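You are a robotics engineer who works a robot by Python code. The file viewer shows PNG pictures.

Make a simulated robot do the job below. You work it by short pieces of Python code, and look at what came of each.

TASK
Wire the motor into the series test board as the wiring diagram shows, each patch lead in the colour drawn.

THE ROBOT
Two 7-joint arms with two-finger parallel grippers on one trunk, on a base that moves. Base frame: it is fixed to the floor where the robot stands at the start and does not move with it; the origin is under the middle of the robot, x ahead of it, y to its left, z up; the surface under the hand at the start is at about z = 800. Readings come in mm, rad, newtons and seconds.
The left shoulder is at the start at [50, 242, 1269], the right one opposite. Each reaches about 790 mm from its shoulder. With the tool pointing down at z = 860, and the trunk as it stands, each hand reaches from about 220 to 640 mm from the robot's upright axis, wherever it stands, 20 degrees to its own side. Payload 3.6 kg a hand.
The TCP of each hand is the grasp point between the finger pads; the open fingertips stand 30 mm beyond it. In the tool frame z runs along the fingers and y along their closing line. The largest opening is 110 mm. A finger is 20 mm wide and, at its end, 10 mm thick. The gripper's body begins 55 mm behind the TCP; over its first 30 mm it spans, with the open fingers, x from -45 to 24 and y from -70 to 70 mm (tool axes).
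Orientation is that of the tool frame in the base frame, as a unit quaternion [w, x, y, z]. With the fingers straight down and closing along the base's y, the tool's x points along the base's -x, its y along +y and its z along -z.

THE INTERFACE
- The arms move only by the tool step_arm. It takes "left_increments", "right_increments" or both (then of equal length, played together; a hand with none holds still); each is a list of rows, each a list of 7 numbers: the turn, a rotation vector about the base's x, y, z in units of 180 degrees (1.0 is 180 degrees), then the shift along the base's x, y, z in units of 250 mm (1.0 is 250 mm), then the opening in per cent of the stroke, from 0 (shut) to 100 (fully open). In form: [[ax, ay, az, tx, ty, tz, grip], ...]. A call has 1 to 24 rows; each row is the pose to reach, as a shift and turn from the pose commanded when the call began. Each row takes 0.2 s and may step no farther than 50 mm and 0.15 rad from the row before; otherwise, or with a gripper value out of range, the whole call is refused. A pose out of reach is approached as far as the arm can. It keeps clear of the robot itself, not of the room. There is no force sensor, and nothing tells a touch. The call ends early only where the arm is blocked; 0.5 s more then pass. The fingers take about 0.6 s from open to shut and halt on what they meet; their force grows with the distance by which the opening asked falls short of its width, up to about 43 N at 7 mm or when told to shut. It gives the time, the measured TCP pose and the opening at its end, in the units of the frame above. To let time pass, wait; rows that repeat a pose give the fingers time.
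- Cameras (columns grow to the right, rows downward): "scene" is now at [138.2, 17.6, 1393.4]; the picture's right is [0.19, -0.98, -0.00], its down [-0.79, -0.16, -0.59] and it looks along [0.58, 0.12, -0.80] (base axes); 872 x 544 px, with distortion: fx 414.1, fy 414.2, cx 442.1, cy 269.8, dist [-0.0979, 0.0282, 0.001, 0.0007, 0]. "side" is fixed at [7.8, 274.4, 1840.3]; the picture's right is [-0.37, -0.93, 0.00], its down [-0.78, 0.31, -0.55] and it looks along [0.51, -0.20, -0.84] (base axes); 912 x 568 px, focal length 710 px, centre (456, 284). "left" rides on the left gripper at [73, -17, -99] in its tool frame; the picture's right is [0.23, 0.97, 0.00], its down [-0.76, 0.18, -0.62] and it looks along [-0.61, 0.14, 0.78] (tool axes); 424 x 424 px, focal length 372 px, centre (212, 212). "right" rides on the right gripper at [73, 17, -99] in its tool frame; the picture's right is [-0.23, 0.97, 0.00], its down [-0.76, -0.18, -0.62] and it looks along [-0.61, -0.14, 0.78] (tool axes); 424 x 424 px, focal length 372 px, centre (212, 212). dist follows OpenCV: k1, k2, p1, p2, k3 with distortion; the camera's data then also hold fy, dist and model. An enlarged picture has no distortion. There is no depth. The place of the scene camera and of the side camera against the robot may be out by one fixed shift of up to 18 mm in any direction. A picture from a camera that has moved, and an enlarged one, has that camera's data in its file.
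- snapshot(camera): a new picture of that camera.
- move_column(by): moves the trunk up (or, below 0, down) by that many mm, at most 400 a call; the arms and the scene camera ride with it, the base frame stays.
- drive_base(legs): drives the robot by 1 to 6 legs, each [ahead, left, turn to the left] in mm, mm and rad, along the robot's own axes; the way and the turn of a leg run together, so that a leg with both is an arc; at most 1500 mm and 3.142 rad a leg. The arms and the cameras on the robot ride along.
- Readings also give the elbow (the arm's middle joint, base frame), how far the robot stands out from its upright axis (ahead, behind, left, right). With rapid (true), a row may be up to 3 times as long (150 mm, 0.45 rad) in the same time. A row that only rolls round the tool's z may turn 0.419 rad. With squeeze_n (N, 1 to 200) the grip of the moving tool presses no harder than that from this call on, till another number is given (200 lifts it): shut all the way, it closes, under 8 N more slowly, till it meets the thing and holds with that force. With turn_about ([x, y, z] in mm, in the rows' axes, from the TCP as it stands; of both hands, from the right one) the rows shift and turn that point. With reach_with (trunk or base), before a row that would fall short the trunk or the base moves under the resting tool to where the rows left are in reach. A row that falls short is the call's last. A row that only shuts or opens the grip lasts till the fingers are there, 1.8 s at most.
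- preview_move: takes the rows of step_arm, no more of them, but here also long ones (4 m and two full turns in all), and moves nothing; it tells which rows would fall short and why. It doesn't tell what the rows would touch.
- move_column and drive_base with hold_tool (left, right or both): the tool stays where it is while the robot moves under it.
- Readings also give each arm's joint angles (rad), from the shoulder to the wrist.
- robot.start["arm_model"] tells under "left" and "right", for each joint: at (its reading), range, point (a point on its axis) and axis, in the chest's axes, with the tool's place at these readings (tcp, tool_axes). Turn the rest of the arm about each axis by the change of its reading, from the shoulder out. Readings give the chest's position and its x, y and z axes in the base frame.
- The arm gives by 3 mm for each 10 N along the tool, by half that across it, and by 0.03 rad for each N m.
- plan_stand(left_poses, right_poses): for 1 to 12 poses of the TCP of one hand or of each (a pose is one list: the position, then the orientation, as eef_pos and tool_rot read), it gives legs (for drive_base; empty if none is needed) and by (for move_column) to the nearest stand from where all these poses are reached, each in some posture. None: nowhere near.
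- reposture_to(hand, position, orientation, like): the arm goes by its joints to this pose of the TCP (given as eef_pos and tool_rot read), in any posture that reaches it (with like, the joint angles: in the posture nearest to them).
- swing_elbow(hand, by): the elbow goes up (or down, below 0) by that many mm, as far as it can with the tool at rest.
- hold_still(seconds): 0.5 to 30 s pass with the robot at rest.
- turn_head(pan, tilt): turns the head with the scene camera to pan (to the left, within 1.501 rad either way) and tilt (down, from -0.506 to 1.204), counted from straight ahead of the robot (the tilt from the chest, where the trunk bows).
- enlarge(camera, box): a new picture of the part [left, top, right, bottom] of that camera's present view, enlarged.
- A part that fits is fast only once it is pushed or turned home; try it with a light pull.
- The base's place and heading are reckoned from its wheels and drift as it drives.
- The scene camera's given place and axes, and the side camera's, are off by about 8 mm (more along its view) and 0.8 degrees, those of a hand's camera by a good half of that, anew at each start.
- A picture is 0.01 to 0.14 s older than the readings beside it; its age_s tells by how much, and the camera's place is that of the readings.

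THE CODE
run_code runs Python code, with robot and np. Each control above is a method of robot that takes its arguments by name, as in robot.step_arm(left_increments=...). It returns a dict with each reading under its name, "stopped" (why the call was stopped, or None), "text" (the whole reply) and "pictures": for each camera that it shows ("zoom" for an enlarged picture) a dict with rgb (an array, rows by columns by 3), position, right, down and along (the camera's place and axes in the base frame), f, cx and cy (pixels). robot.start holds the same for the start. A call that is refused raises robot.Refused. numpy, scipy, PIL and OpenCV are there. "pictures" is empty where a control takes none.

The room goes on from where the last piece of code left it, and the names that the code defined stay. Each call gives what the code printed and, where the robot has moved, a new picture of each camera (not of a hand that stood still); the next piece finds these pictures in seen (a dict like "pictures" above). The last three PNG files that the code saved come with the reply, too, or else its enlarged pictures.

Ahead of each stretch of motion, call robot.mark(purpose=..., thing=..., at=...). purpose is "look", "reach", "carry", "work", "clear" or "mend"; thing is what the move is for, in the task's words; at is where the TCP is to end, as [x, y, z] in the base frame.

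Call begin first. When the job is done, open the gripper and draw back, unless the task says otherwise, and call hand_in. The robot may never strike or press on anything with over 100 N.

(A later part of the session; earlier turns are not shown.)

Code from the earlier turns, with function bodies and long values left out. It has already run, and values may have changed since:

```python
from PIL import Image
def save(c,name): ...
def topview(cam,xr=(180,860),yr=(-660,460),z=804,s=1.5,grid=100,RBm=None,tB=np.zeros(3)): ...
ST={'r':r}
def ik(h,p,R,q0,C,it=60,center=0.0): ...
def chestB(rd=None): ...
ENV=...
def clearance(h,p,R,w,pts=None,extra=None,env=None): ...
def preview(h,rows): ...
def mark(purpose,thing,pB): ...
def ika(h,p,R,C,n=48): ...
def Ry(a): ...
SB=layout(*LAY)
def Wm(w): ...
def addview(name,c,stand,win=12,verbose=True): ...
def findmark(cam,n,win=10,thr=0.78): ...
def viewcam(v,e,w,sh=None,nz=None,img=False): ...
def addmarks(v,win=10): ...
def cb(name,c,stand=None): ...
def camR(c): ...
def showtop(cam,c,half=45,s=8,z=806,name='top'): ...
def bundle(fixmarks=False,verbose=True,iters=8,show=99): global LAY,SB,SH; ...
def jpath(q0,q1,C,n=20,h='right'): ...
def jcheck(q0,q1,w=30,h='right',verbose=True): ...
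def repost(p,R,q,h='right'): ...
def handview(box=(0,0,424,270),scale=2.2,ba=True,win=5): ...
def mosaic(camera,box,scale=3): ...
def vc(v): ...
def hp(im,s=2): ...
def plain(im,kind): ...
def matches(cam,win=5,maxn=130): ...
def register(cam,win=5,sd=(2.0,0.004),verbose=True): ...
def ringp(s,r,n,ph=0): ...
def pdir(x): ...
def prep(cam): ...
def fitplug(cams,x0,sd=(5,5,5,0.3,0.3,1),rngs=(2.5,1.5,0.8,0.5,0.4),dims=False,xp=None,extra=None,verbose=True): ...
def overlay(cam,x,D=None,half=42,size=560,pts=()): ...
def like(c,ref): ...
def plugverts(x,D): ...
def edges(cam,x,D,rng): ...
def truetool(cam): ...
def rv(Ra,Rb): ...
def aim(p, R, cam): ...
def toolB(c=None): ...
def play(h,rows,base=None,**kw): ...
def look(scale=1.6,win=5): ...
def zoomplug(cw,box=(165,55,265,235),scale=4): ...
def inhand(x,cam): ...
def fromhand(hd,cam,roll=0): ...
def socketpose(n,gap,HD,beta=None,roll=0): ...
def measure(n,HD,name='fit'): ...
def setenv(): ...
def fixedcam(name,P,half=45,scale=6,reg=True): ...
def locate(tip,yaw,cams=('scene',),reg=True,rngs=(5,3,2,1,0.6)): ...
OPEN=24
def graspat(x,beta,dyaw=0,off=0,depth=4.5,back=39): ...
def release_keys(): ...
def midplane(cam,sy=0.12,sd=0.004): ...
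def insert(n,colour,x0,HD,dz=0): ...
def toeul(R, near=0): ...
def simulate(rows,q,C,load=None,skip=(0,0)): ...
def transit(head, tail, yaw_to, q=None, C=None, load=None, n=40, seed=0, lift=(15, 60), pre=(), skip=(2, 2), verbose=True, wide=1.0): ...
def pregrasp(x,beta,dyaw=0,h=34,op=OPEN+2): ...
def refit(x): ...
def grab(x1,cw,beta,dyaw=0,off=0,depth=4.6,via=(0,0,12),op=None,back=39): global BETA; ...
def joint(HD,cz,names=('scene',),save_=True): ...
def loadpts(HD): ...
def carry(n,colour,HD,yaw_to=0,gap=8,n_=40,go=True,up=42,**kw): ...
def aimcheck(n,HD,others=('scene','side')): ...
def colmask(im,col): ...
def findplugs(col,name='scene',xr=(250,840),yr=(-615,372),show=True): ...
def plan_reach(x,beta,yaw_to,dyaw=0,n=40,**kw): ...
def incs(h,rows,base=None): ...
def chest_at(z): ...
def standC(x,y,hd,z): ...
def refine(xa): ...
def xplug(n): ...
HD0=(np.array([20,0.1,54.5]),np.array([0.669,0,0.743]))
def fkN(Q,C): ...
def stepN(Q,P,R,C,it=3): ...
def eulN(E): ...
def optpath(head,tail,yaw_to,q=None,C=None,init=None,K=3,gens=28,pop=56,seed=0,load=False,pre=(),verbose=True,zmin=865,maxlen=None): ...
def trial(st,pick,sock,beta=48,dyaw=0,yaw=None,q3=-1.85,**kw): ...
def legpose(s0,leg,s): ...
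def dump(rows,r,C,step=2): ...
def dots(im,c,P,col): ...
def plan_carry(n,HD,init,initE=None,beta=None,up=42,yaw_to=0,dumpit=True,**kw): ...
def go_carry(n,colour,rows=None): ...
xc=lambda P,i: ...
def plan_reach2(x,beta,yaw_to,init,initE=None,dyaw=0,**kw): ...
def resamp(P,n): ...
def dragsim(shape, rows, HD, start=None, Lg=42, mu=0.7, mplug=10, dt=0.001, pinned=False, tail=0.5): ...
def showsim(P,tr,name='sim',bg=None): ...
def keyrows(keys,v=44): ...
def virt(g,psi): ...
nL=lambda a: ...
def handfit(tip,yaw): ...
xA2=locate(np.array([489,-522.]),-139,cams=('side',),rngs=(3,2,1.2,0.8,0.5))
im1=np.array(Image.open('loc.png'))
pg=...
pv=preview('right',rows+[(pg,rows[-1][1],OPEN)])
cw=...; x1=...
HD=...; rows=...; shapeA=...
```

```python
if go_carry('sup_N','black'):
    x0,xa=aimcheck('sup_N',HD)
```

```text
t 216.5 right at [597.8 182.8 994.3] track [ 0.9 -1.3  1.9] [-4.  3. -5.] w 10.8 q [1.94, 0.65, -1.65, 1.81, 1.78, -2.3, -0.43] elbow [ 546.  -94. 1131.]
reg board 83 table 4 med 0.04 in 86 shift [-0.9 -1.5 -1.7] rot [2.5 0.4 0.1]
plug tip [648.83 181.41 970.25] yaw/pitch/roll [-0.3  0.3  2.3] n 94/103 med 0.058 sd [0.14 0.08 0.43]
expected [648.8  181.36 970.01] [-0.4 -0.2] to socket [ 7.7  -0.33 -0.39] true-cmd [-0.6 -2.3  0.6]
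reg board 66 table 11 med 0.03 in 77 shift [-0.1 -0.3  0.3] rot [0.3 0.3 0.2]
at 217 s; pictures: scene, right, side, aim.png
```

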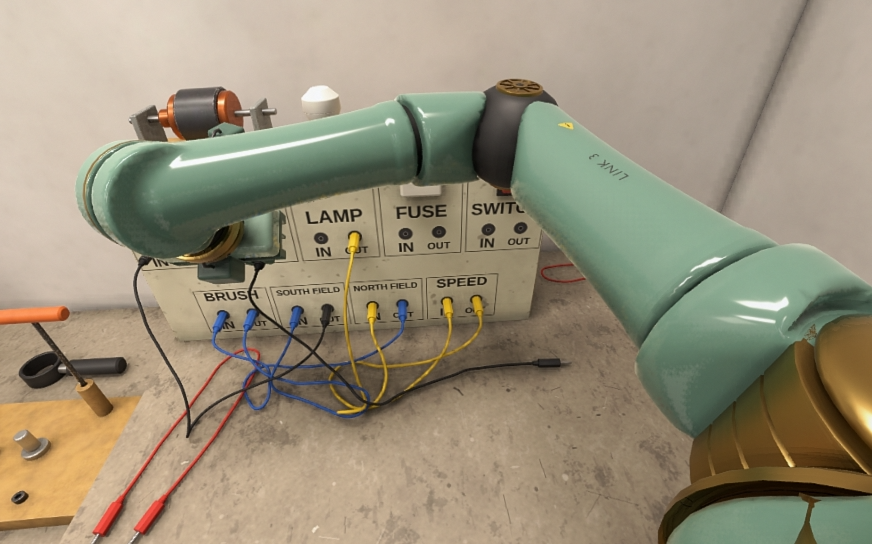

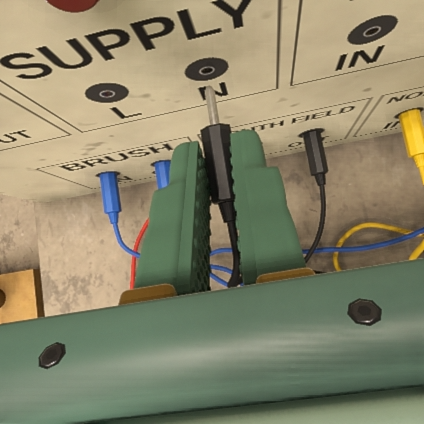

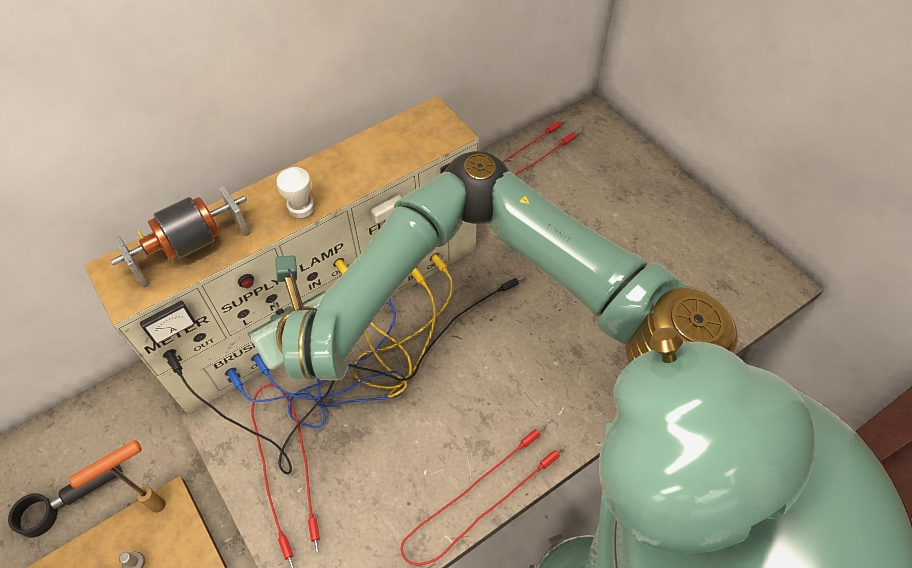

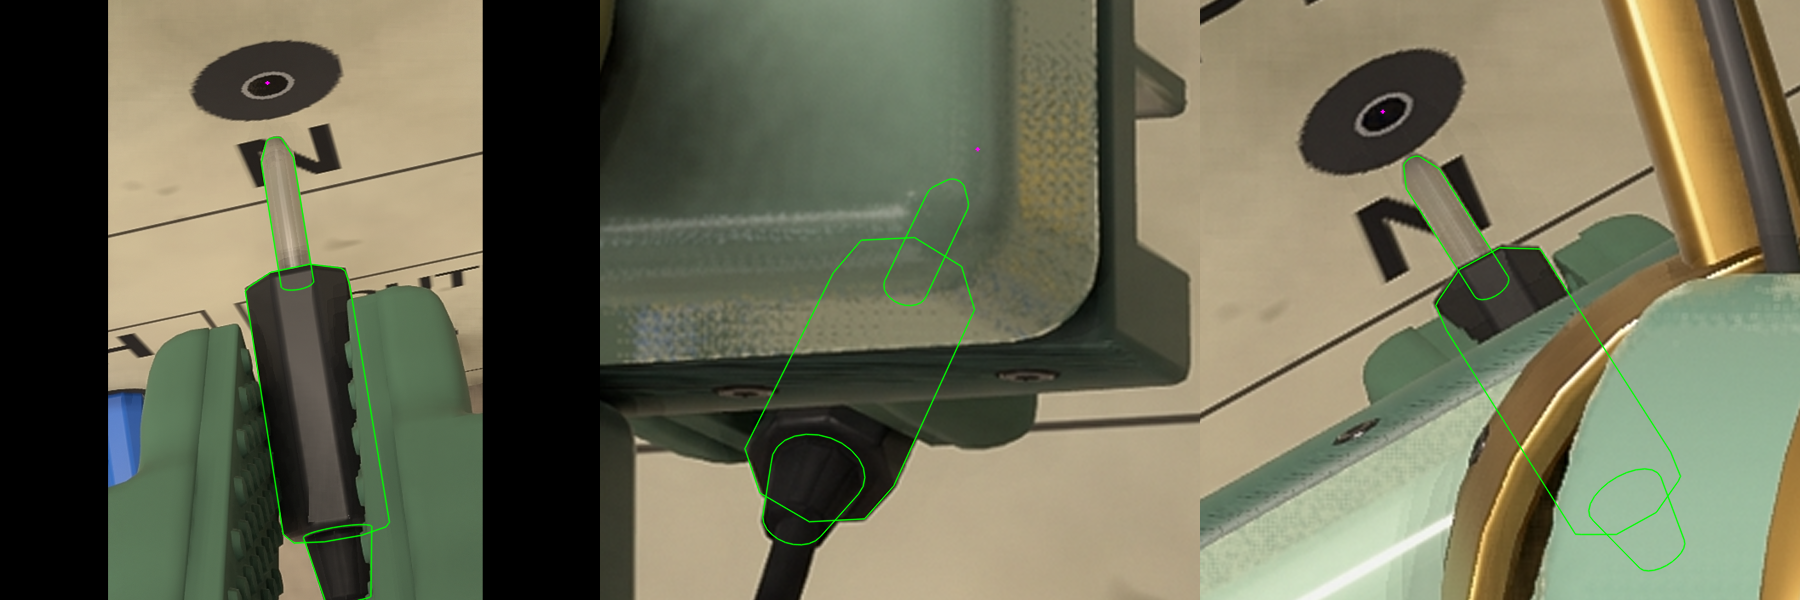

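```python
def insert2(n,colour,x0,HD):
    pt,Rt=truetool(ST['cs'][0]);cl=clearance('right',pt+SB[n]+[18.5,0,0]-x0[:3],Rt,11,None,None,{k_:v for k_,v in ENV.items() if k_!='board' and not k_.startswith('hang')});print(cl)
    if min(v[0] for v in cl.values())>3: return insert(n,colour,x0,HD)
ok=insert2('sup_N','black',x0,HD)
c=fixedcam('scene',np.array([560,-200,806.]),half=45)
im=topview(c,(480,640),(-280,-120),z=806,s=5,grid=20,RBm=np.eye(3));save(im,'top')
```

```text
{'body': (39.5, 'pilot'), 'cam': (31.2, 'armature'), 'finger': (23.3, 'pilot')}
t 217.7 right at [611.8 183.2 992.1] track [ 1.3 -0.5  0.1] [-1.  8. -1.] w 10.6 q [1.92, 0.66, -1.62, 1.78, 1.73, -2.26, -0.5] elbow [ 547. -101. 1126.]
reg board 76 table 9 med 0.05 in 84 shift [-1.8 -2.3 -0.4] rot [ 0.1 -1.   0.5]
entered: depth 5.6 (by plug 5.6) side -0.1 up -0.8
t 219.4 right at [623.5 183.8 991.5] track [ 1.8  0.1 -0.5] [-4.  4. -2.] w 10.6 q [1.9, 0.67, -1.61, 1.75, 1.69, -2.24, -0.56] elbow [ 548. -102. 1121.]
reg board 70 table 6 med 0.04 in 76 shift [-0.9 -2.9  0.1] rot [ 1.3  0.  -0. ]
after pull: depth 18.12 (by plug 19.51) side -0.1 up -0.7
reg board 94 table 61 med 0.03 in 155 shift [-0.5 -0.3  0.2] rot [ 0.3 -0.3  0.1]
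at 219 s; pictures: scene, right, side, ins.png, top.png
```

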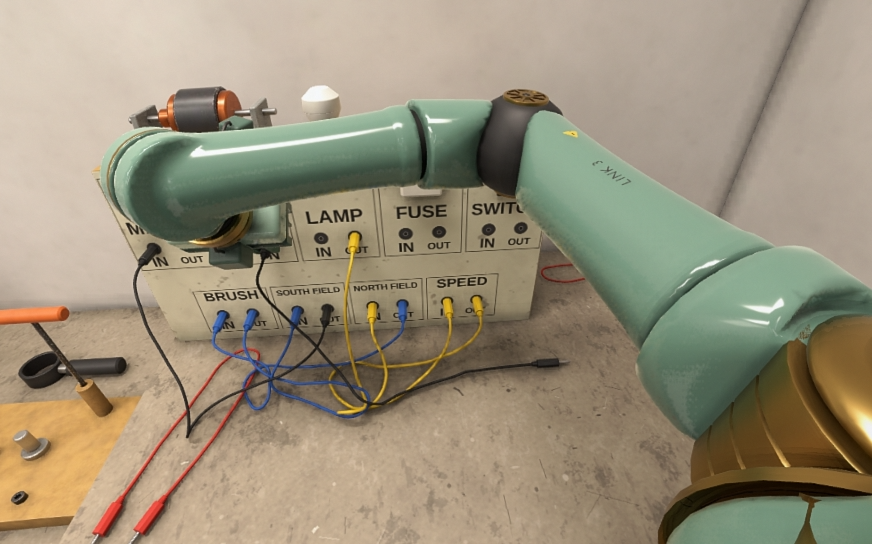

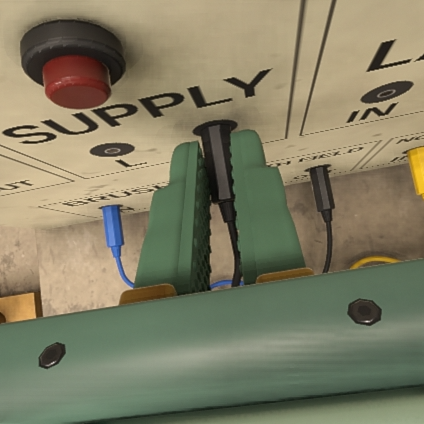

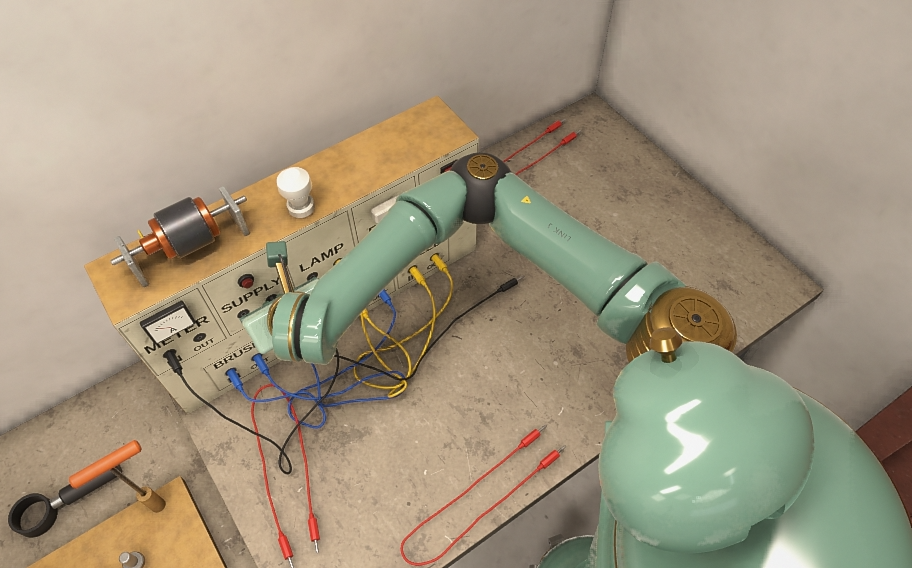

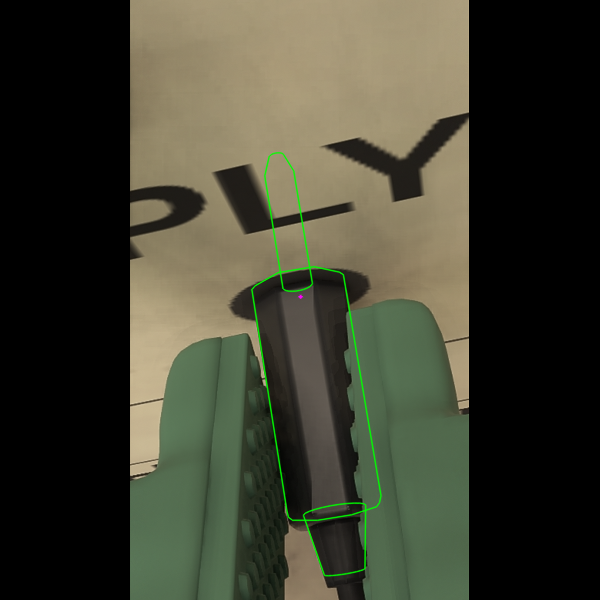

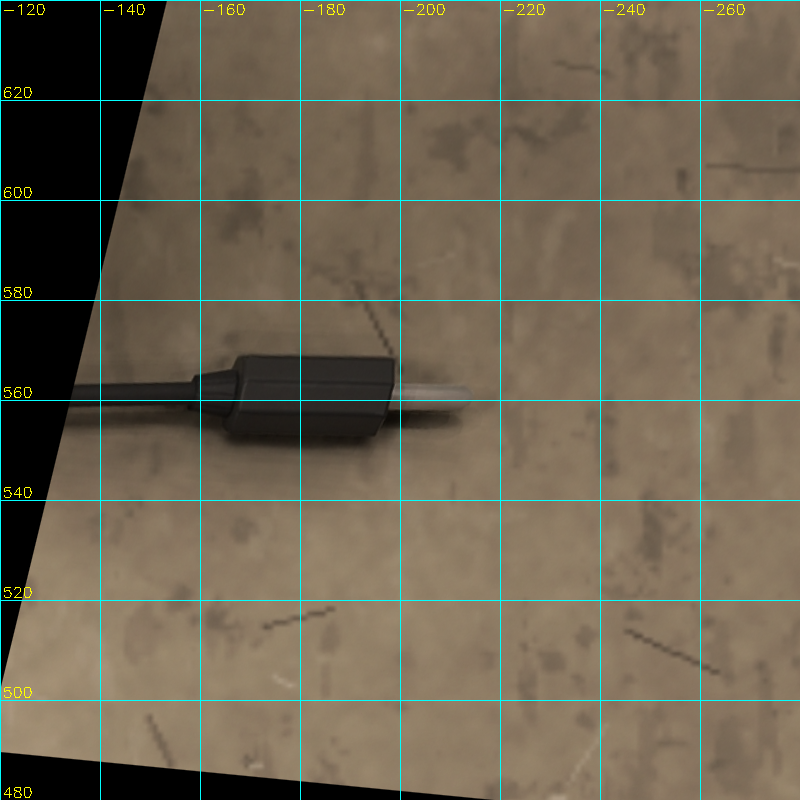

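```python
ENV['hang_sup_N']=((565,140,860),(615,192,975))
x=locate(np.array([560.5,-213.5]),-90)
envn={k_:v for k_,v in ENV.items() if k_ not in('table','clutter')}
for beta in (42,45,48):
  for dy in (0,10,15,20):
    pg,Rg=graspat(x,beta,dy);Q,E,Mg=ika('right',pg,Rg,chestB(),48);k=(Q[:,5]<0)&(Q[:,2]<-1.5);i=np.argmax(Mg*k);_,_,pts=ik('right',pg,Rg,Q[i],chestB(),it=1)
    print(beta,dy,clearance('right',pg,Rg,30,pts,None,envn),Q[i].round(1),Mg[i].round(2))
```

```text
reg board 90 table 61 med 0.02 in 151 shift [-0.4 -0.3  0.2] rot [ 0.2 -0.1  0.1]
plug tip [ 560.26 -214.4   805.97] yaw/pitch/roll [-91.1  -0.1  -2.7] n 122/168 med 0.057 sd [0.18 0.15 0.2 ]
42 0 {'body': (7.4, 'P_speed_out'), 'cam': (68.6, 'switch'), 'finger': (28.2, 'P_speed_out'), 'upper': (107.8, 'board'), 'fore': (0.5, 'hang_lamp_out')} [ 2.   1.3 -2.2  2.   2.3 -2.4  0.9] 0.36
42 10 {'body': (1.6, 'P_speed_out'), 'cam': (75.5, 'switch'), 'finger': (33.9, 'P_speed_out'), 'upper': (119.9, 'board'), 'fore': (9.5, 'hang_lamp_out')} [ 1.7  1.3 -1.9  2.1  2.3 -2.5  0.9] 0.33
42 15 {'body': (8.5, 'P_speed_out'), 'cam': (77.7, 'switch'), 'finger': (38.1, 'P_speed_out'), 'upper': (121.3, 'board'), 'fore': (17.9, 'hang_lamp_out')} [ 1.7  1.3 -2.   2.1  2.2 -2.5  0.8] 0.36
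42 20 {'body': (14.5, 'P_speed_out'), 'cam': (79.2, 'switch'), 'finger': (42.3, 'P_speed_out'), 'upper': (123.2, 'board'), 'fore': (27.9, 'hang_lamp_out')} [ 1.8  1.3 -2.   2.2  2.1 -2.5  0.8] 0.32
45 0 {'body': (3.3, 'P_speed_out'), 'cam': (69.0, 'switch'), 'finger': (25.6, 'P_speed_out'), 'upper': (98.4, 'board'), 'fore': (-7.7, 'hang_lamp_out')} [ 1.9  1.2 -2.2  2.   2.3 -2.4  1. ] 0.41
45 10 {'body': (2.0, 'P_speed_out'), 'cam': (77.4, 'switch'), 'finger': (32.6, 'P_speed_out'), 'upper': (98.9, 'board'), 'fore': (3.1, 'hang_lamp_out')} [ 2.   1.2 -2.3  2.1  2.2 -2.4  0.9] 0.3
45 15 {'body': (8.0, 'P_speed_out'), 'cam': (79.4, 'switch'), 'finger': (37.4, 'P_speed_out'), 'upper': (111.7, 'board'), 'fore': (12.9, 'hang_lamp_out')} [ 1.7  1.3 -2.   2.1  2.2 -2.6  0.9] 0.27
45 20 {'body': (14.2, 'P_speed_out'), 'cam': (80.7, 'switch'), 'finger': (42.1, 'P_speed_out'), 'upper': (113.2, 'board'), 'fore': (24.1, 'hang_lamp_out')} [ 1.8  1.3 -2.   2.2  2.2 -2.6  0.9] 0.31
48 0 {'body': (-0.9, 'P_speed_out'), 'cam': (69.7, 'switch'), 'finger': (23.5, 'P_speed_out'), 'upper': (89.7, 'board'), 'fore': (-15.5, 'hang_lamp_out')} [ 1.9  1.2 -2.1  2.   2.4 -2.5  1. ] 0.34
48 10 {'body': (2.3, 'P_speed_out'), 'cam': (79.2, 'switch'), 'finger': (31.8, 'P_speed_out'), 'upper': (89.6, 'board'), 'fore': (-2.4, 'hang_lamp_out')} [ 1.9  1.2 -2.2  2.1  2.3 -2.5  0.9] 0.34
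48 15 {'body': (7.6, 'P_speed_out'), 'cam': (81.3, 'switch'), 'finger': (37.1, 'P_speed_out'), 'upper': (90.3, 'board'), 'fore': (8.7, 'hang_lamp_out')} [ 2.   1.2 -2.3  2.1  2.2 -2.4  0.9] 0.28
48 20 {'body': (14.5, 'P_speed_out'), 'cam': (83.2, 'switch'), 'finger': (42.1, 'P_speed_out'), 'upper': (91.4, 'board'), 'fore': (21.1, 'hang_lamp_out')} [ 2.   1.2 -2.3  2.2  2.1 -2.4  0.8] 0.22
at 219 s; pictures: loc.png
```

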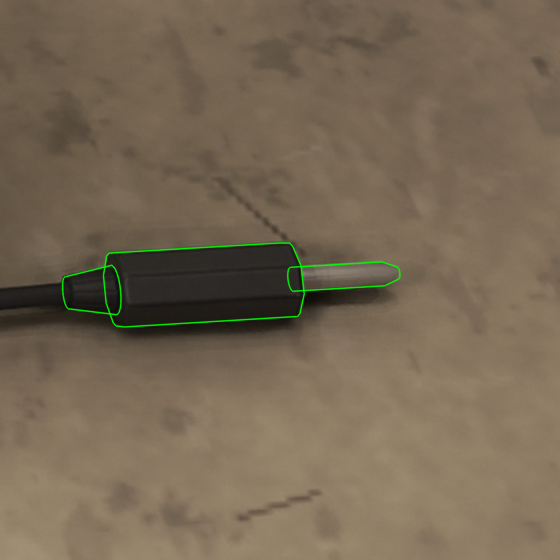

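```python
rows,pg,r=plan_reach2(x,45,np.degrees(x[3])+20,[(520,120,1010),(495,10,980),(515,-90,925)],[(-20,33,0),(-45,24,0),(-62,30,0)],dyaw=20,zmin=890,gens=32,q6=-0.55)
print(preview('right',rows+[(pg,rows[-1][1],OPEN)]))
```

```text
cost 19 rows 17 [[533, 113, 1021, -14, 35, 2], [520, 8, 966, -34, 26, 1], [560, -137, 913, -62, 31, 0]]
   q [ 2.06  1.29 -2.24  2.22  2.31 -2.6   0.91] mg 0.16 j4 dq 0.21 err 0.1 elbow [ 529. -296. 1109.] {'body': (26.7, 'switch', 12), 'finger': (17.5, 'hang_sup_N', 4)}
0 [623. 184. 992.] [ 0. 45. -0.] el [ 547. -100. 1122.] wr [ 488.  183. 1126.] [ 1.9  0.7 -1.6  1.7  1.7 -2.2 -0.6]
3 [ 576.  172. 1022.] [-2. 43.  1.] el [ 542.  -98. 1159.] wr [ 446.  175. 1161.] [ 2.   0.6 -1.7  1.9  2.  -2.4 -0.3]
6 [ 525.   73. 1006.] [-22.  30.   2.] el [ 543. -165. 1189.] wr [ 435.  103. 1170.] [ 2.2  0.8 -1.8  2.1  2.4 -2.4  0.1]
9 [529. -46. 947.] [-43.  26.   1.] el [ 535. -270. 1149.] wr [ 467.   10. 1117.] [ 2.2  1.2 -2.   2.3  2.3 -2.4  0.4]
12 [ 559. -140.  909.] [-65.  33.   0.] el [ 510. -333. 1116.] wr [ 514.  -48. 1069.] [ 2.3  1.4 -2.2  2.3  2.3 -2.5  0.6]
15 [ 554. -155.  872.] [-71.  45.  -0.] el [ 529. -295. 1115.] wr [ 510.  -27. 1007.] [ 2.1  1.3 -2.3  2.2  2.4 -2.6  0.9]
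at grasp [ 1.85  1.29 -2.12  2.18  2.14 -2.5   0.83] 0.0 {'body': (14.2, 'P_speed_out'), 'cam': (80.7, 'switch'), 'finger': (1.5, 'table'), 'upper': (110.1, 'board'), 'fore': (24.1, 'hang_lamp_out')}
every row is in reach
every row is in reach
at 219 s; pictures: scene, side
```

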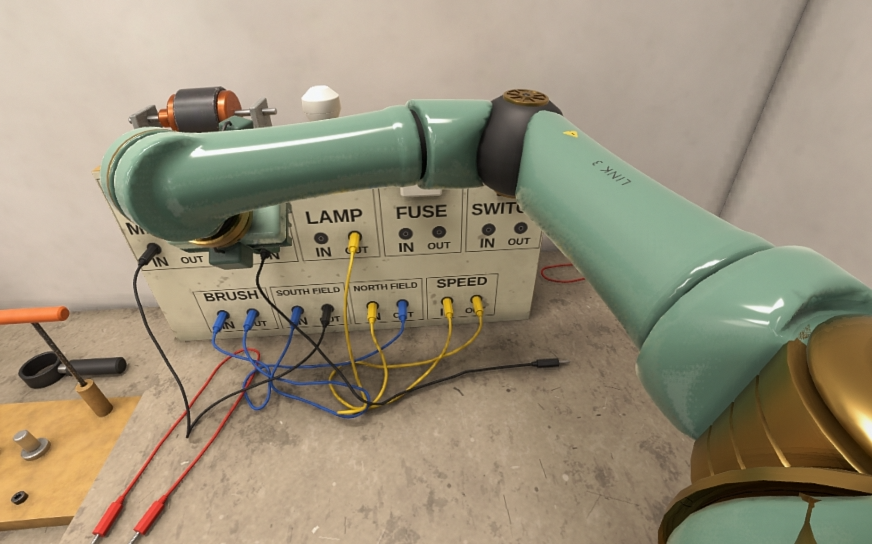

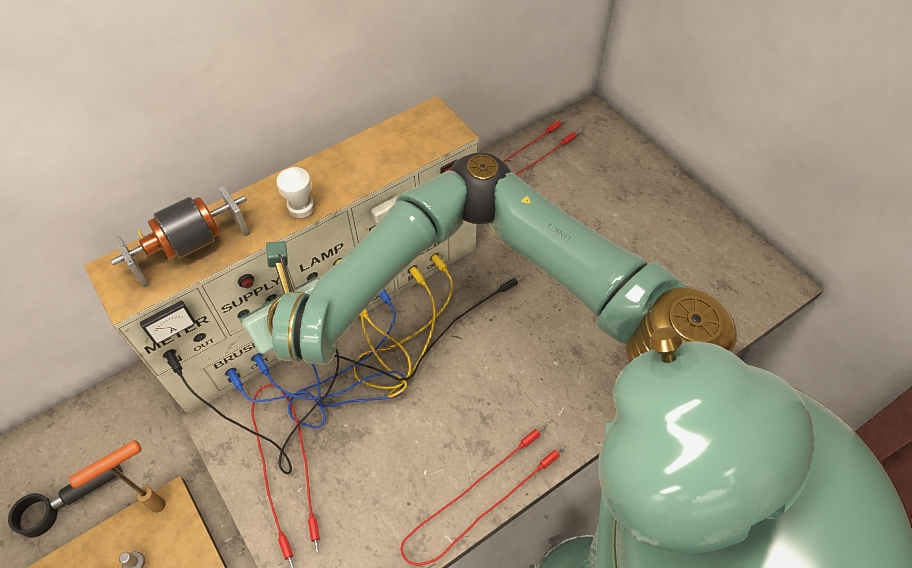

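```python
mark('reach','free plug of the second black patch lead',pg)
if play('right',rows):
    x1,qq,cw=refit(x)
```

```text
t 223.1 right at [ 554.6 -158.7  863.9] track [ 0.  -2.3  0.1] [-3.  5. -2.] w 27.9 q [2.16, 1.28, -2.34, 2.23, 2.28, -2.54, 0.87] elbow [ 527. -297. 1117.]
reg board 0 table 49 med 0.03 in 47 shift [-0.3 -0.1 -0.6] rot [-0.8  0.1  0.5]
plug tip [ 560.84 -214.22  805.97] yaw/pitch/roll [-90.8  -0.    4.9] n 107/149 med 0.061 sd [0.08 0.07 0.14]
true-cmd [-0.3 -1.9 -0.1]
at 223 s; pictures: scene, right, side, pre.png
```

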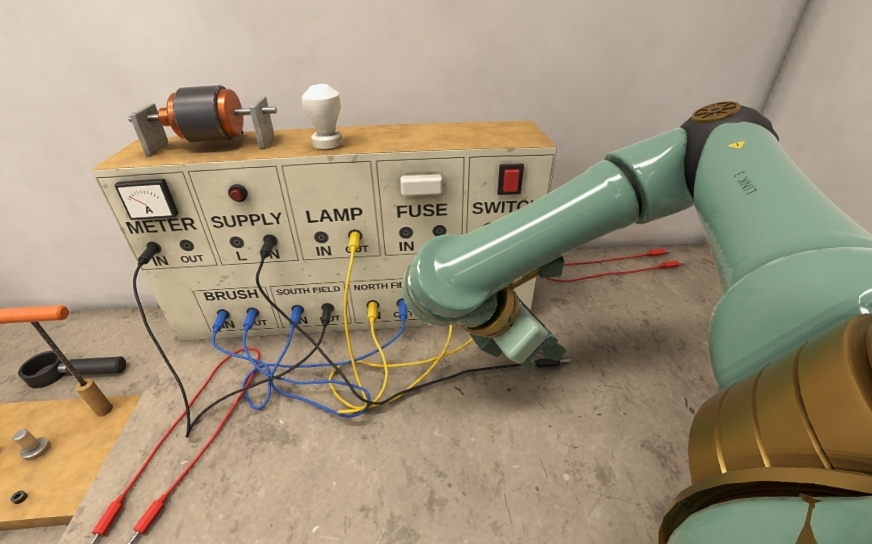

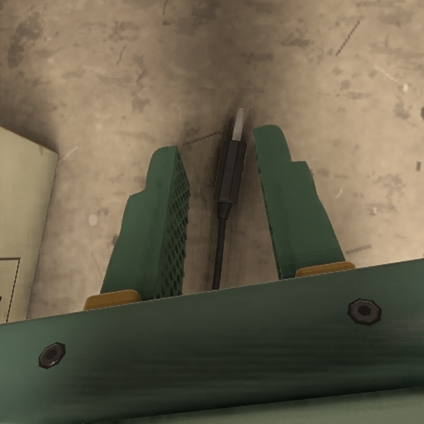

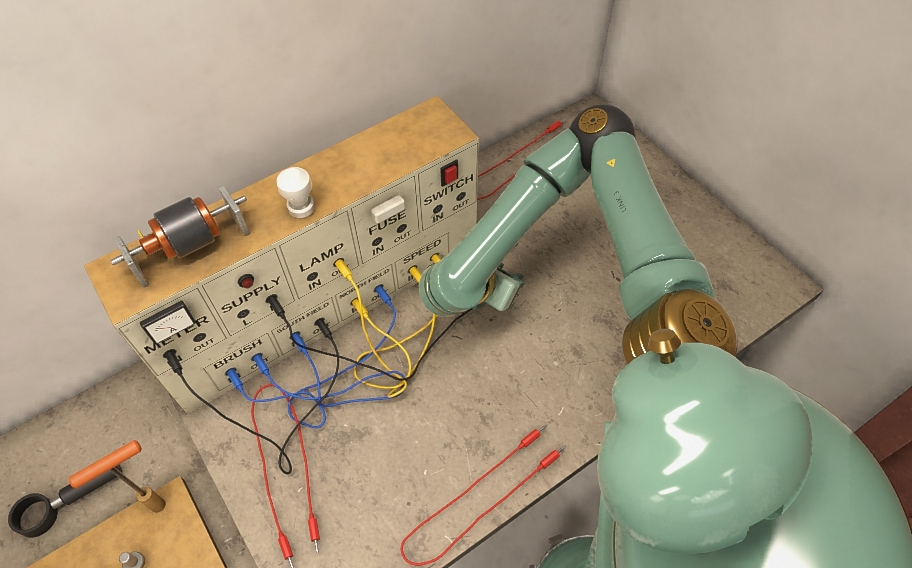

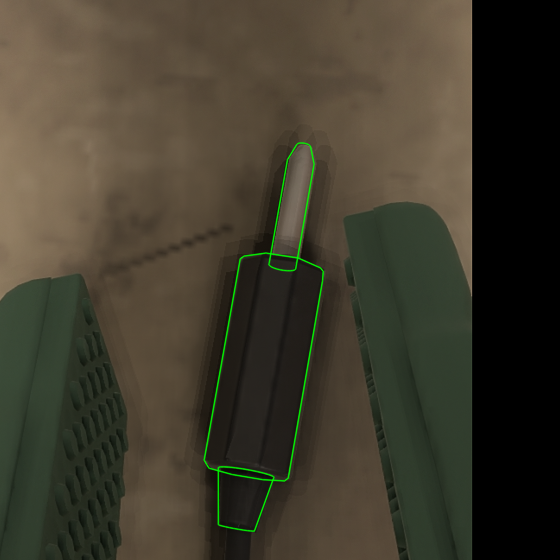

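```python
HD=grab(x1,cw,45,dyaw=20,off=2,depth=4.6,back=39.5)
if HD is not None:
    HD=joint(HD,ST['cz'],names=('scene',))
    rows,r=plan_carry('meter_out',HD,[(520,-70,915),(495,60,965),(520,220,995)],[(-60,28,0),(-38,26,0),(-14,36,0)],zmin=890,gens=32,q6=-0.55,ezend=1110,xcost=lambda P,i:0.05*np.clip(P[:,1]-297,0,None))
```

```text
t 224.9 right at [ 555.2 -162.5  830.5] track [ 0.  -2.4  0.8] [ 2.  9. -0.] w 10.8 q [2.01, 1.28, -2.29, 2.2, 2.1, -2.41, 0.78] elbow [ 533. -292. 1102.]
reg board 0 table 44 med 0.04 in 44 shift [-0.3 -0.1 -0.4] rot [ 0.6 -0.2  0.3]
off [-0.   0.1  0.8] lowest 802.1
plug tip [ 573.91 -214.18  806.03] yaw/pitch/roll [-69.6  -0.   -1.1] n 73/108 med 0.096 sd [0.08 0.08 0.1 ]
plug tip [ 573.33 -213.99  807.74] yaw/pitch/roll [-70.4   1.4  -1.6] n 50/92 med 0.136 sd [0.12 0.13 0.68]
flat False (array([23.324, -0.341, 54.997]), array([ 0.728, -0.007,  0.685]))
reg board 47 table 75 med 0.03 in 122 shift [-0.4 -0.3  0.3] rot [ 0.2 -0.1  0.2]
plug tip [ 573.51 -213.95  807.75] yaw/pitch/roll [-70.1   2.8  -1.7] n 101/166 med 0.107 sd [0.08 0.07 0.23]
(array([23.342, -0.521, 55.007]), array([ 0.745, -0.011,  0.667]))
cost 20 rows 17 [[520, -67, 912, -63, 27, 0], [493, 68, 965, -39, 25, 2], [488, 241, 1036, -11, 29, 3]]
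   q [ 1.84  0.29 -1.49  1.27  1.66 -2.25 -0.66] mg 0.20 j4 dq 0.22 err 0.1 elbow [ 502.    9. 1109.] {'body': (21.4, 'hang_lamp_out', 5)}
0 [ 555. -160.  839.] [-71.  45.   0.] el [ 532. -292. 1103.] wr [510. -34. 974.] [ 2.   1.3 -2.3  2.2  2.2 -2.5  0.8]
3 [ 533. -107.  900.] [-67.  32.   0.] el [ 529. -293. 1130.] wr [ 493.  -15. 1061.] [ 2.3  1.3 -2.2  2.3  2.3 -2.4  0.7]
6 [499.  17. 946.] [-49.  26.   2.] el [ 545. -187. 1181.] wr [ 442.   76. 1117.] [ 2.3  0.9 -2.   2.2  2.4 -2.2  0.5]
9 [ 490.  143. 1001.] [-27.  26.   3.] el [ 528.  -89. 1202.] wr [ 412.  174. 1172.] [ 2.2  0.6 -1.8  1.9  2.4 -2.2  0.2]
12 [ 499.  263. 1031.] [-7. 32.  2.] el [ 497.   -3. 1178.] wr [ 397.  269. 1191.] [ 2.1  0.3 -1.6  1.5  2.2 -2.4 -0.2]
15 [589. 294. 997.] [-1. 42. -0.] el [ 501.   10. 1111.] wr [ 462.  295. 1138.] [ 1.9  0.3 -1.5  1.3  1.7 -2.3 -0.6]
every row is in reach
at 225 s; pictures: scene, right, side, fit.png, joint.png
```

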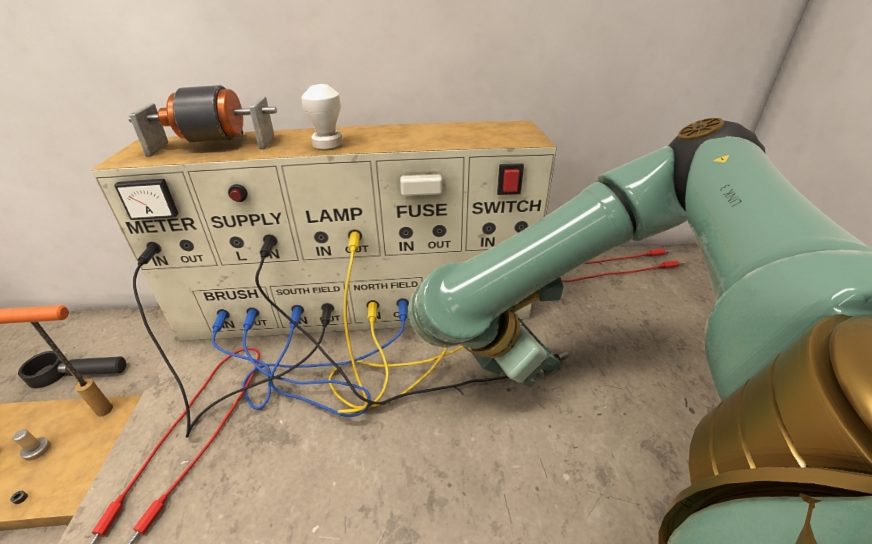

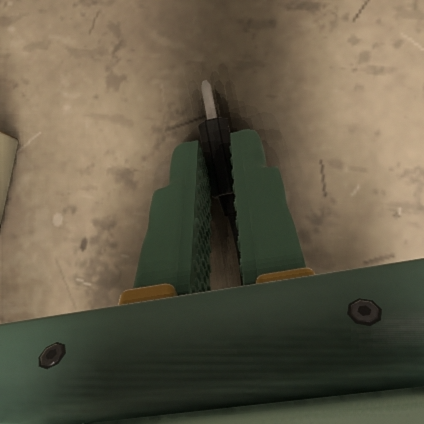

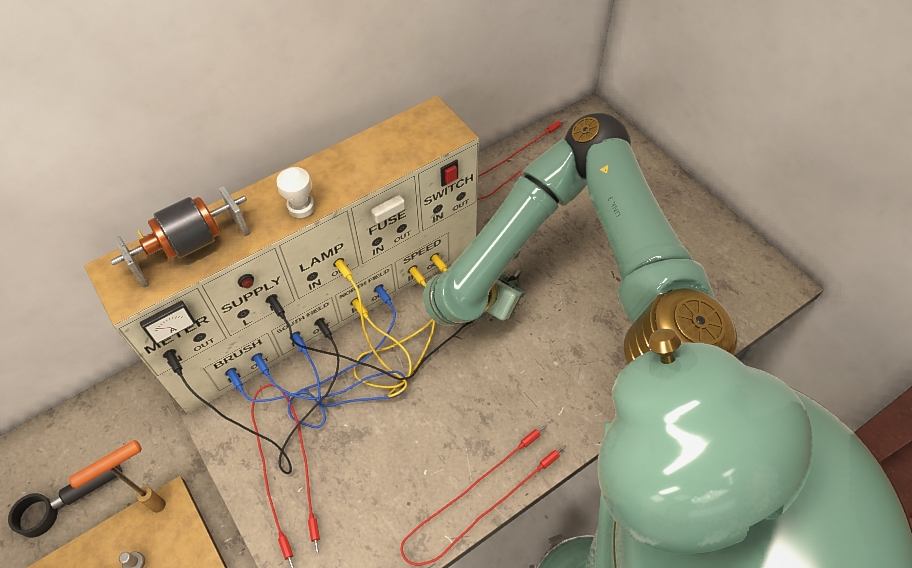

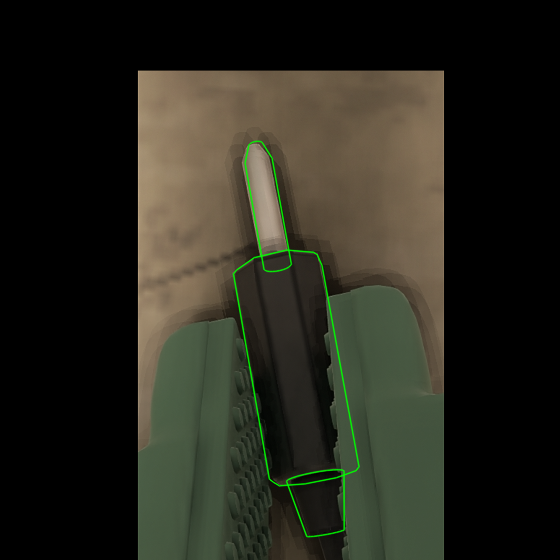

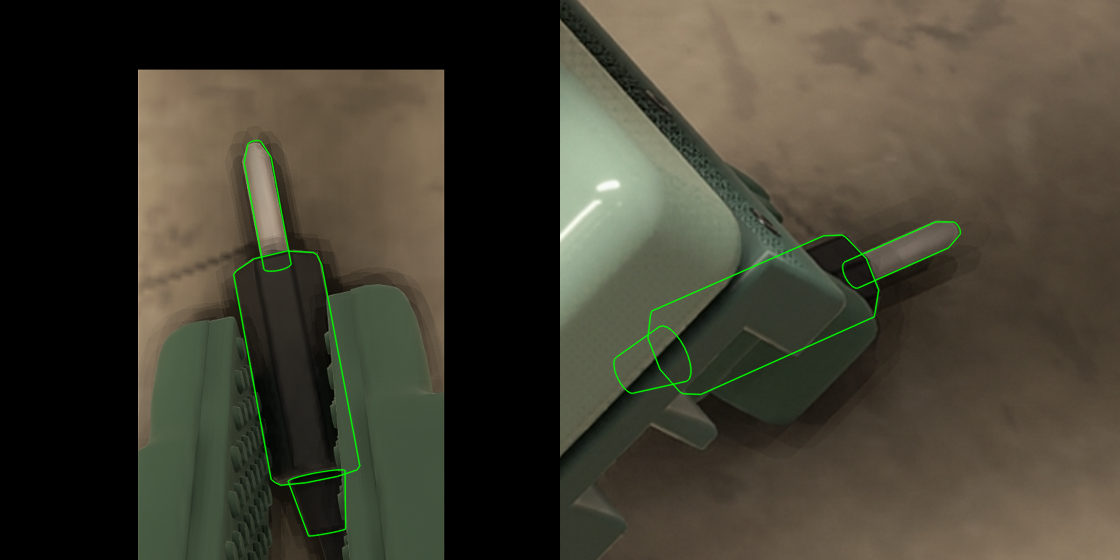

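```python
if go_carry('meter_out','black'):
    x0,xa=aimcheck('meter_out',HD)
```

```text
t 228.8 right at [595.9 293.5 996.4] track [ 0.5 -0.4  1.4] [-6.  5. -6.] w 10.7 q [1.82, 0.28, -1.46, 1.26, 1.64, -2.27, -0.66] elbow [ 502.    9. 1103.]
reg board 73 table 2 med 0.05 in 75 shift [-1.2 -2.  -0.7] rot [1.4 1.3 0.7]
plug tip [647.95 290.82 970.76] yaw/pitch/roll [-0.9  0.1  1.8] n 92/102 med 0.035 sd [0.1  0.08 0.56]
expected [647.9  291.24 970.44] [-0.4 -0.3] to socket [ 8.6  -0.43 -0.82] true-cmd [-1.4 -2.1  1.1]
reg board 63 table 1 med 0.04 in 63 shift [-0.1 -0.5  0.4] rot [0.3 0.3 0.6]
at 229 s; pictures: scene, right, side, aim.png
```

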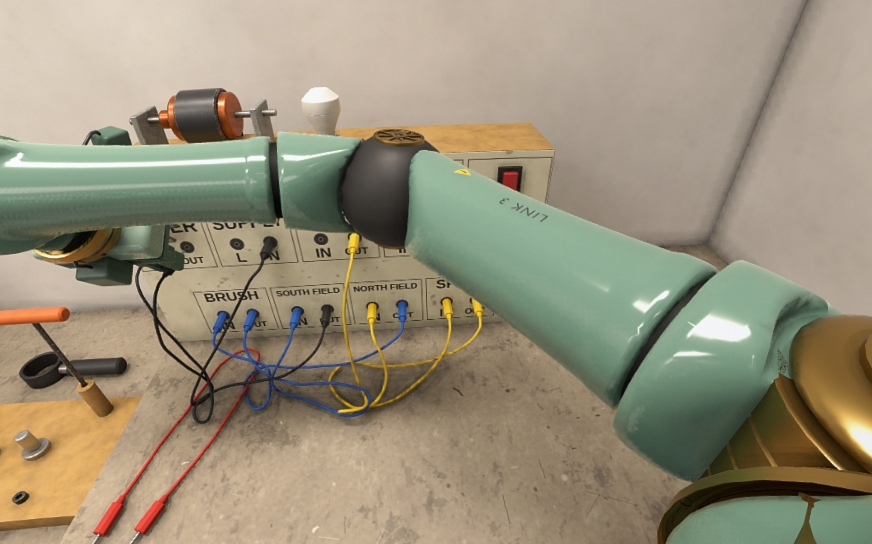

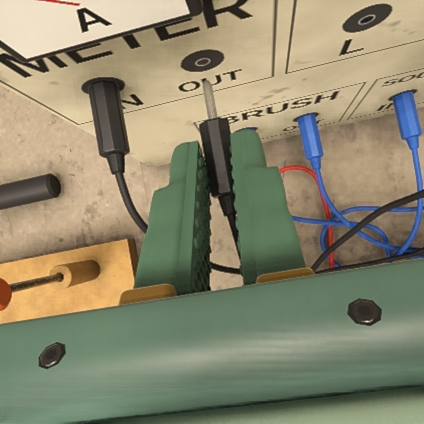

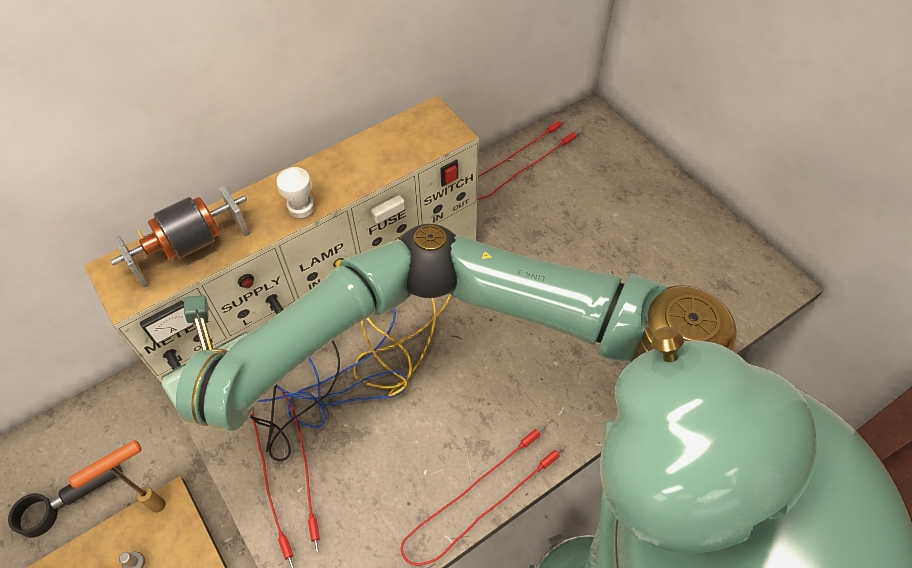

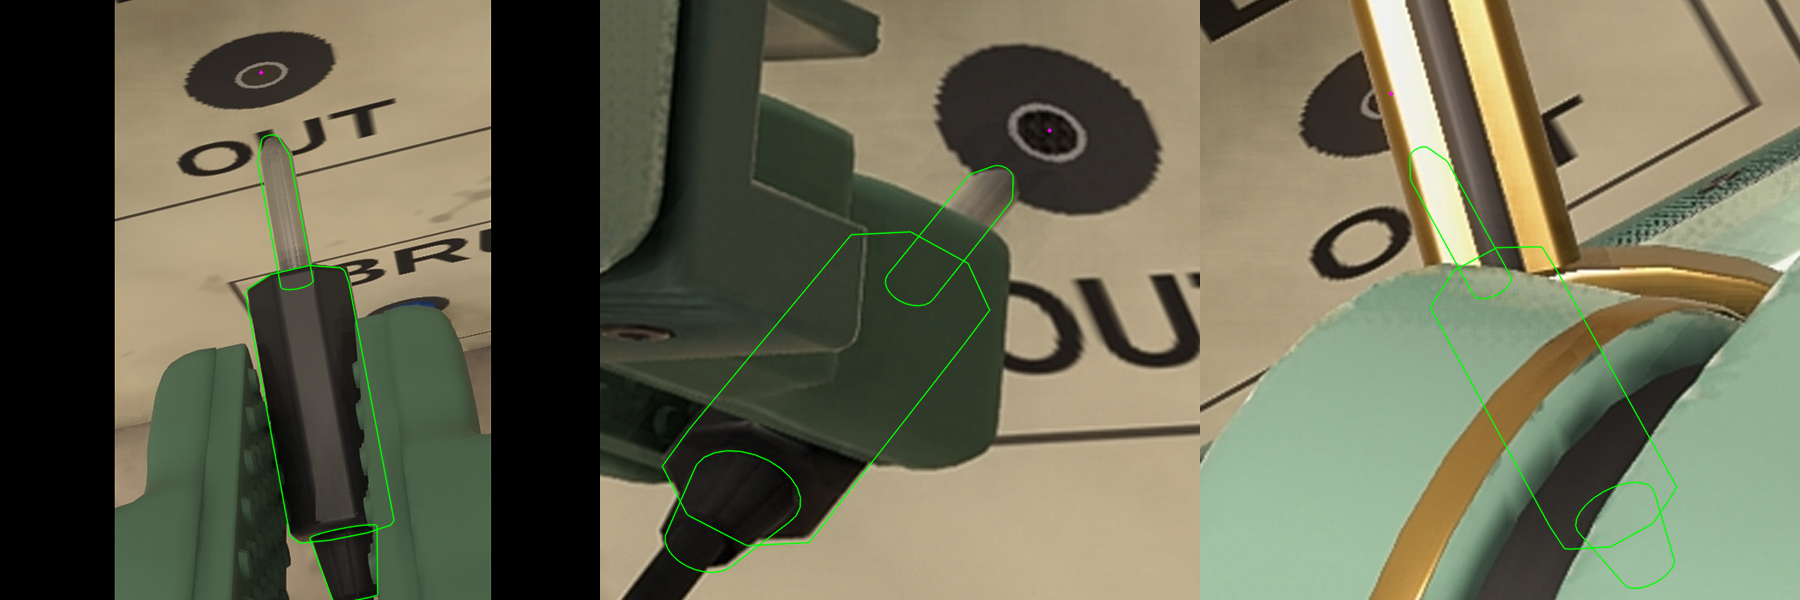

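```python
x0=xa.copy();x0[2]=970.55;HD=inhand(x0,ST['cs'][0])
ok=insert2('meter_out','black',x0,HD)
```

```text
{'body': (36.3, 'meter'), 'cam': (25.2, 'armature'), 'finger': (10.9, 'meter')}
t 230.1 right at [609.8 293.8 994.9] track [-0.1 -0.1  0.9] [-5.  4. -3.] w 10.7 q [1.81, 0.29, -1.44, 1.22, 1.59, -2.23, -0.73] elbow [ 502.    7. 1106.]
reg board 65 table 2 med 0.06 in 66 shift [-1.3 -2.4 -0. ] rot [1.  0.2 0.2]
entered: depth 5.5 (by plug 5.5) side -0.1 up 0.2
t 231.8 right at [621.5 294.3 993.7] track [ 0.4  0.4 -0.4] [-4. -0.  3.] w 10.7 q [1.8, 0.3, -1.44, 1.2, 1.55, -2.18, -0.79] elbow [ 504.    5. 1102.]
reg board 36 table 2 med 0.04 in 37 shift [-0.3 -3.2  0.7] rot [ 1.7  0.9 -1.1]
after pull: depth 18.21 (by plug 19.34) side 0.0 up -0.2
at 232 s; pictures: scene, right, side, ins.png
```

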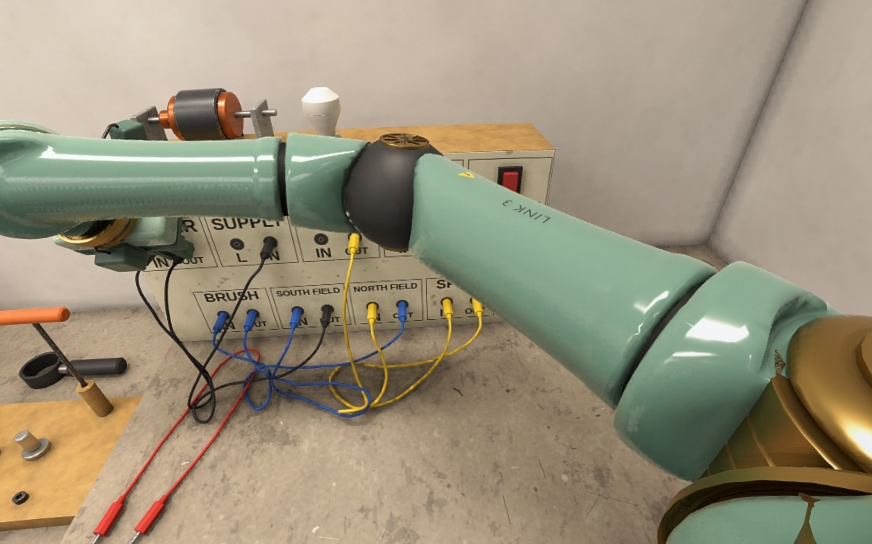

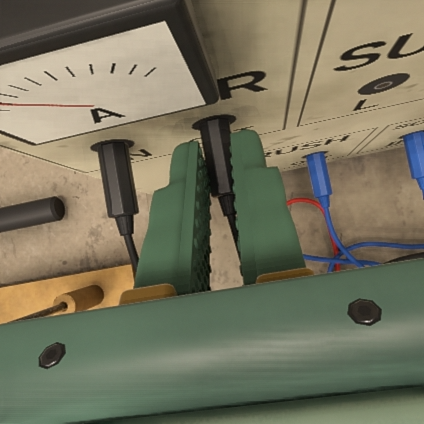

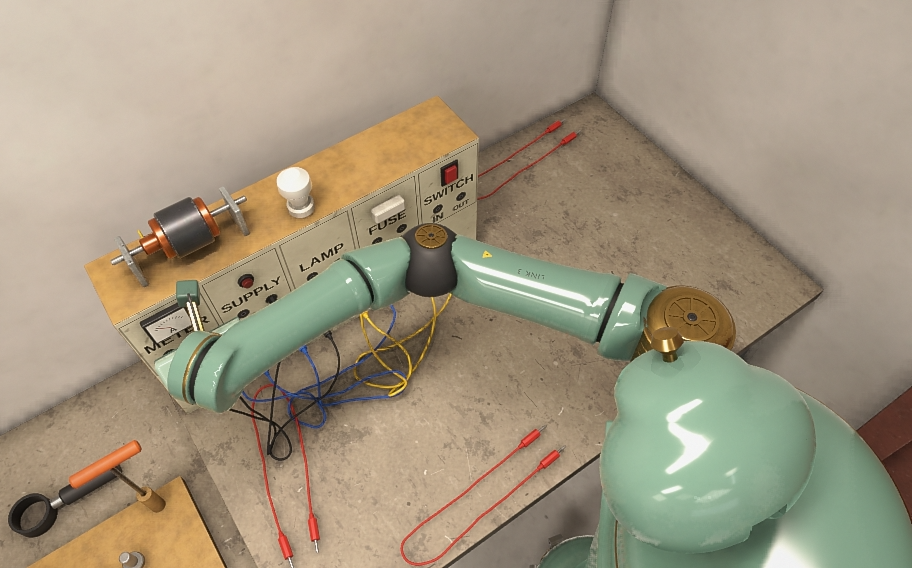

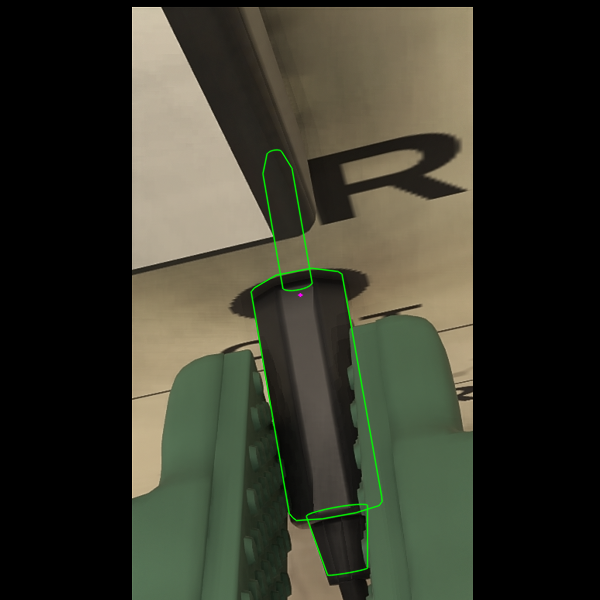

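```python
z1=mosaic('scene',[170,330,315,440],6);save(z1,'z1')
z2=mosaic('side',[225,365,375,470],6);save(z2,'z2')
kA=[(528,-485,829,-140,45,0),(528,-485,871,-140,45,0),(536,-341,940,-97,15,0),(534,-151,894,-63,1,0),(509,67,969,-25,20,2),(563,184,1003,0,45,0),(623,182,993,0,45,0)]
rb=keyrows(kA)
for mu,mp,Lg in ((0.7,10,42),(0.35,10,42),(0.25,6,35)):
    P,tr,L=dragsim(shapeA,rb[1:],HD0,start=rb[0],mu=mu,mplug=mp,Lg=Lg);print(mu,mp,P[-1].round())
```

```text
0.7 10 [ 522. -276.  802.]
0.35 10 [ 517. -258.  802.]
0.25 6 [ 522. -243.  802.]
at 232 s; pictures: z1.png, z2.png
```

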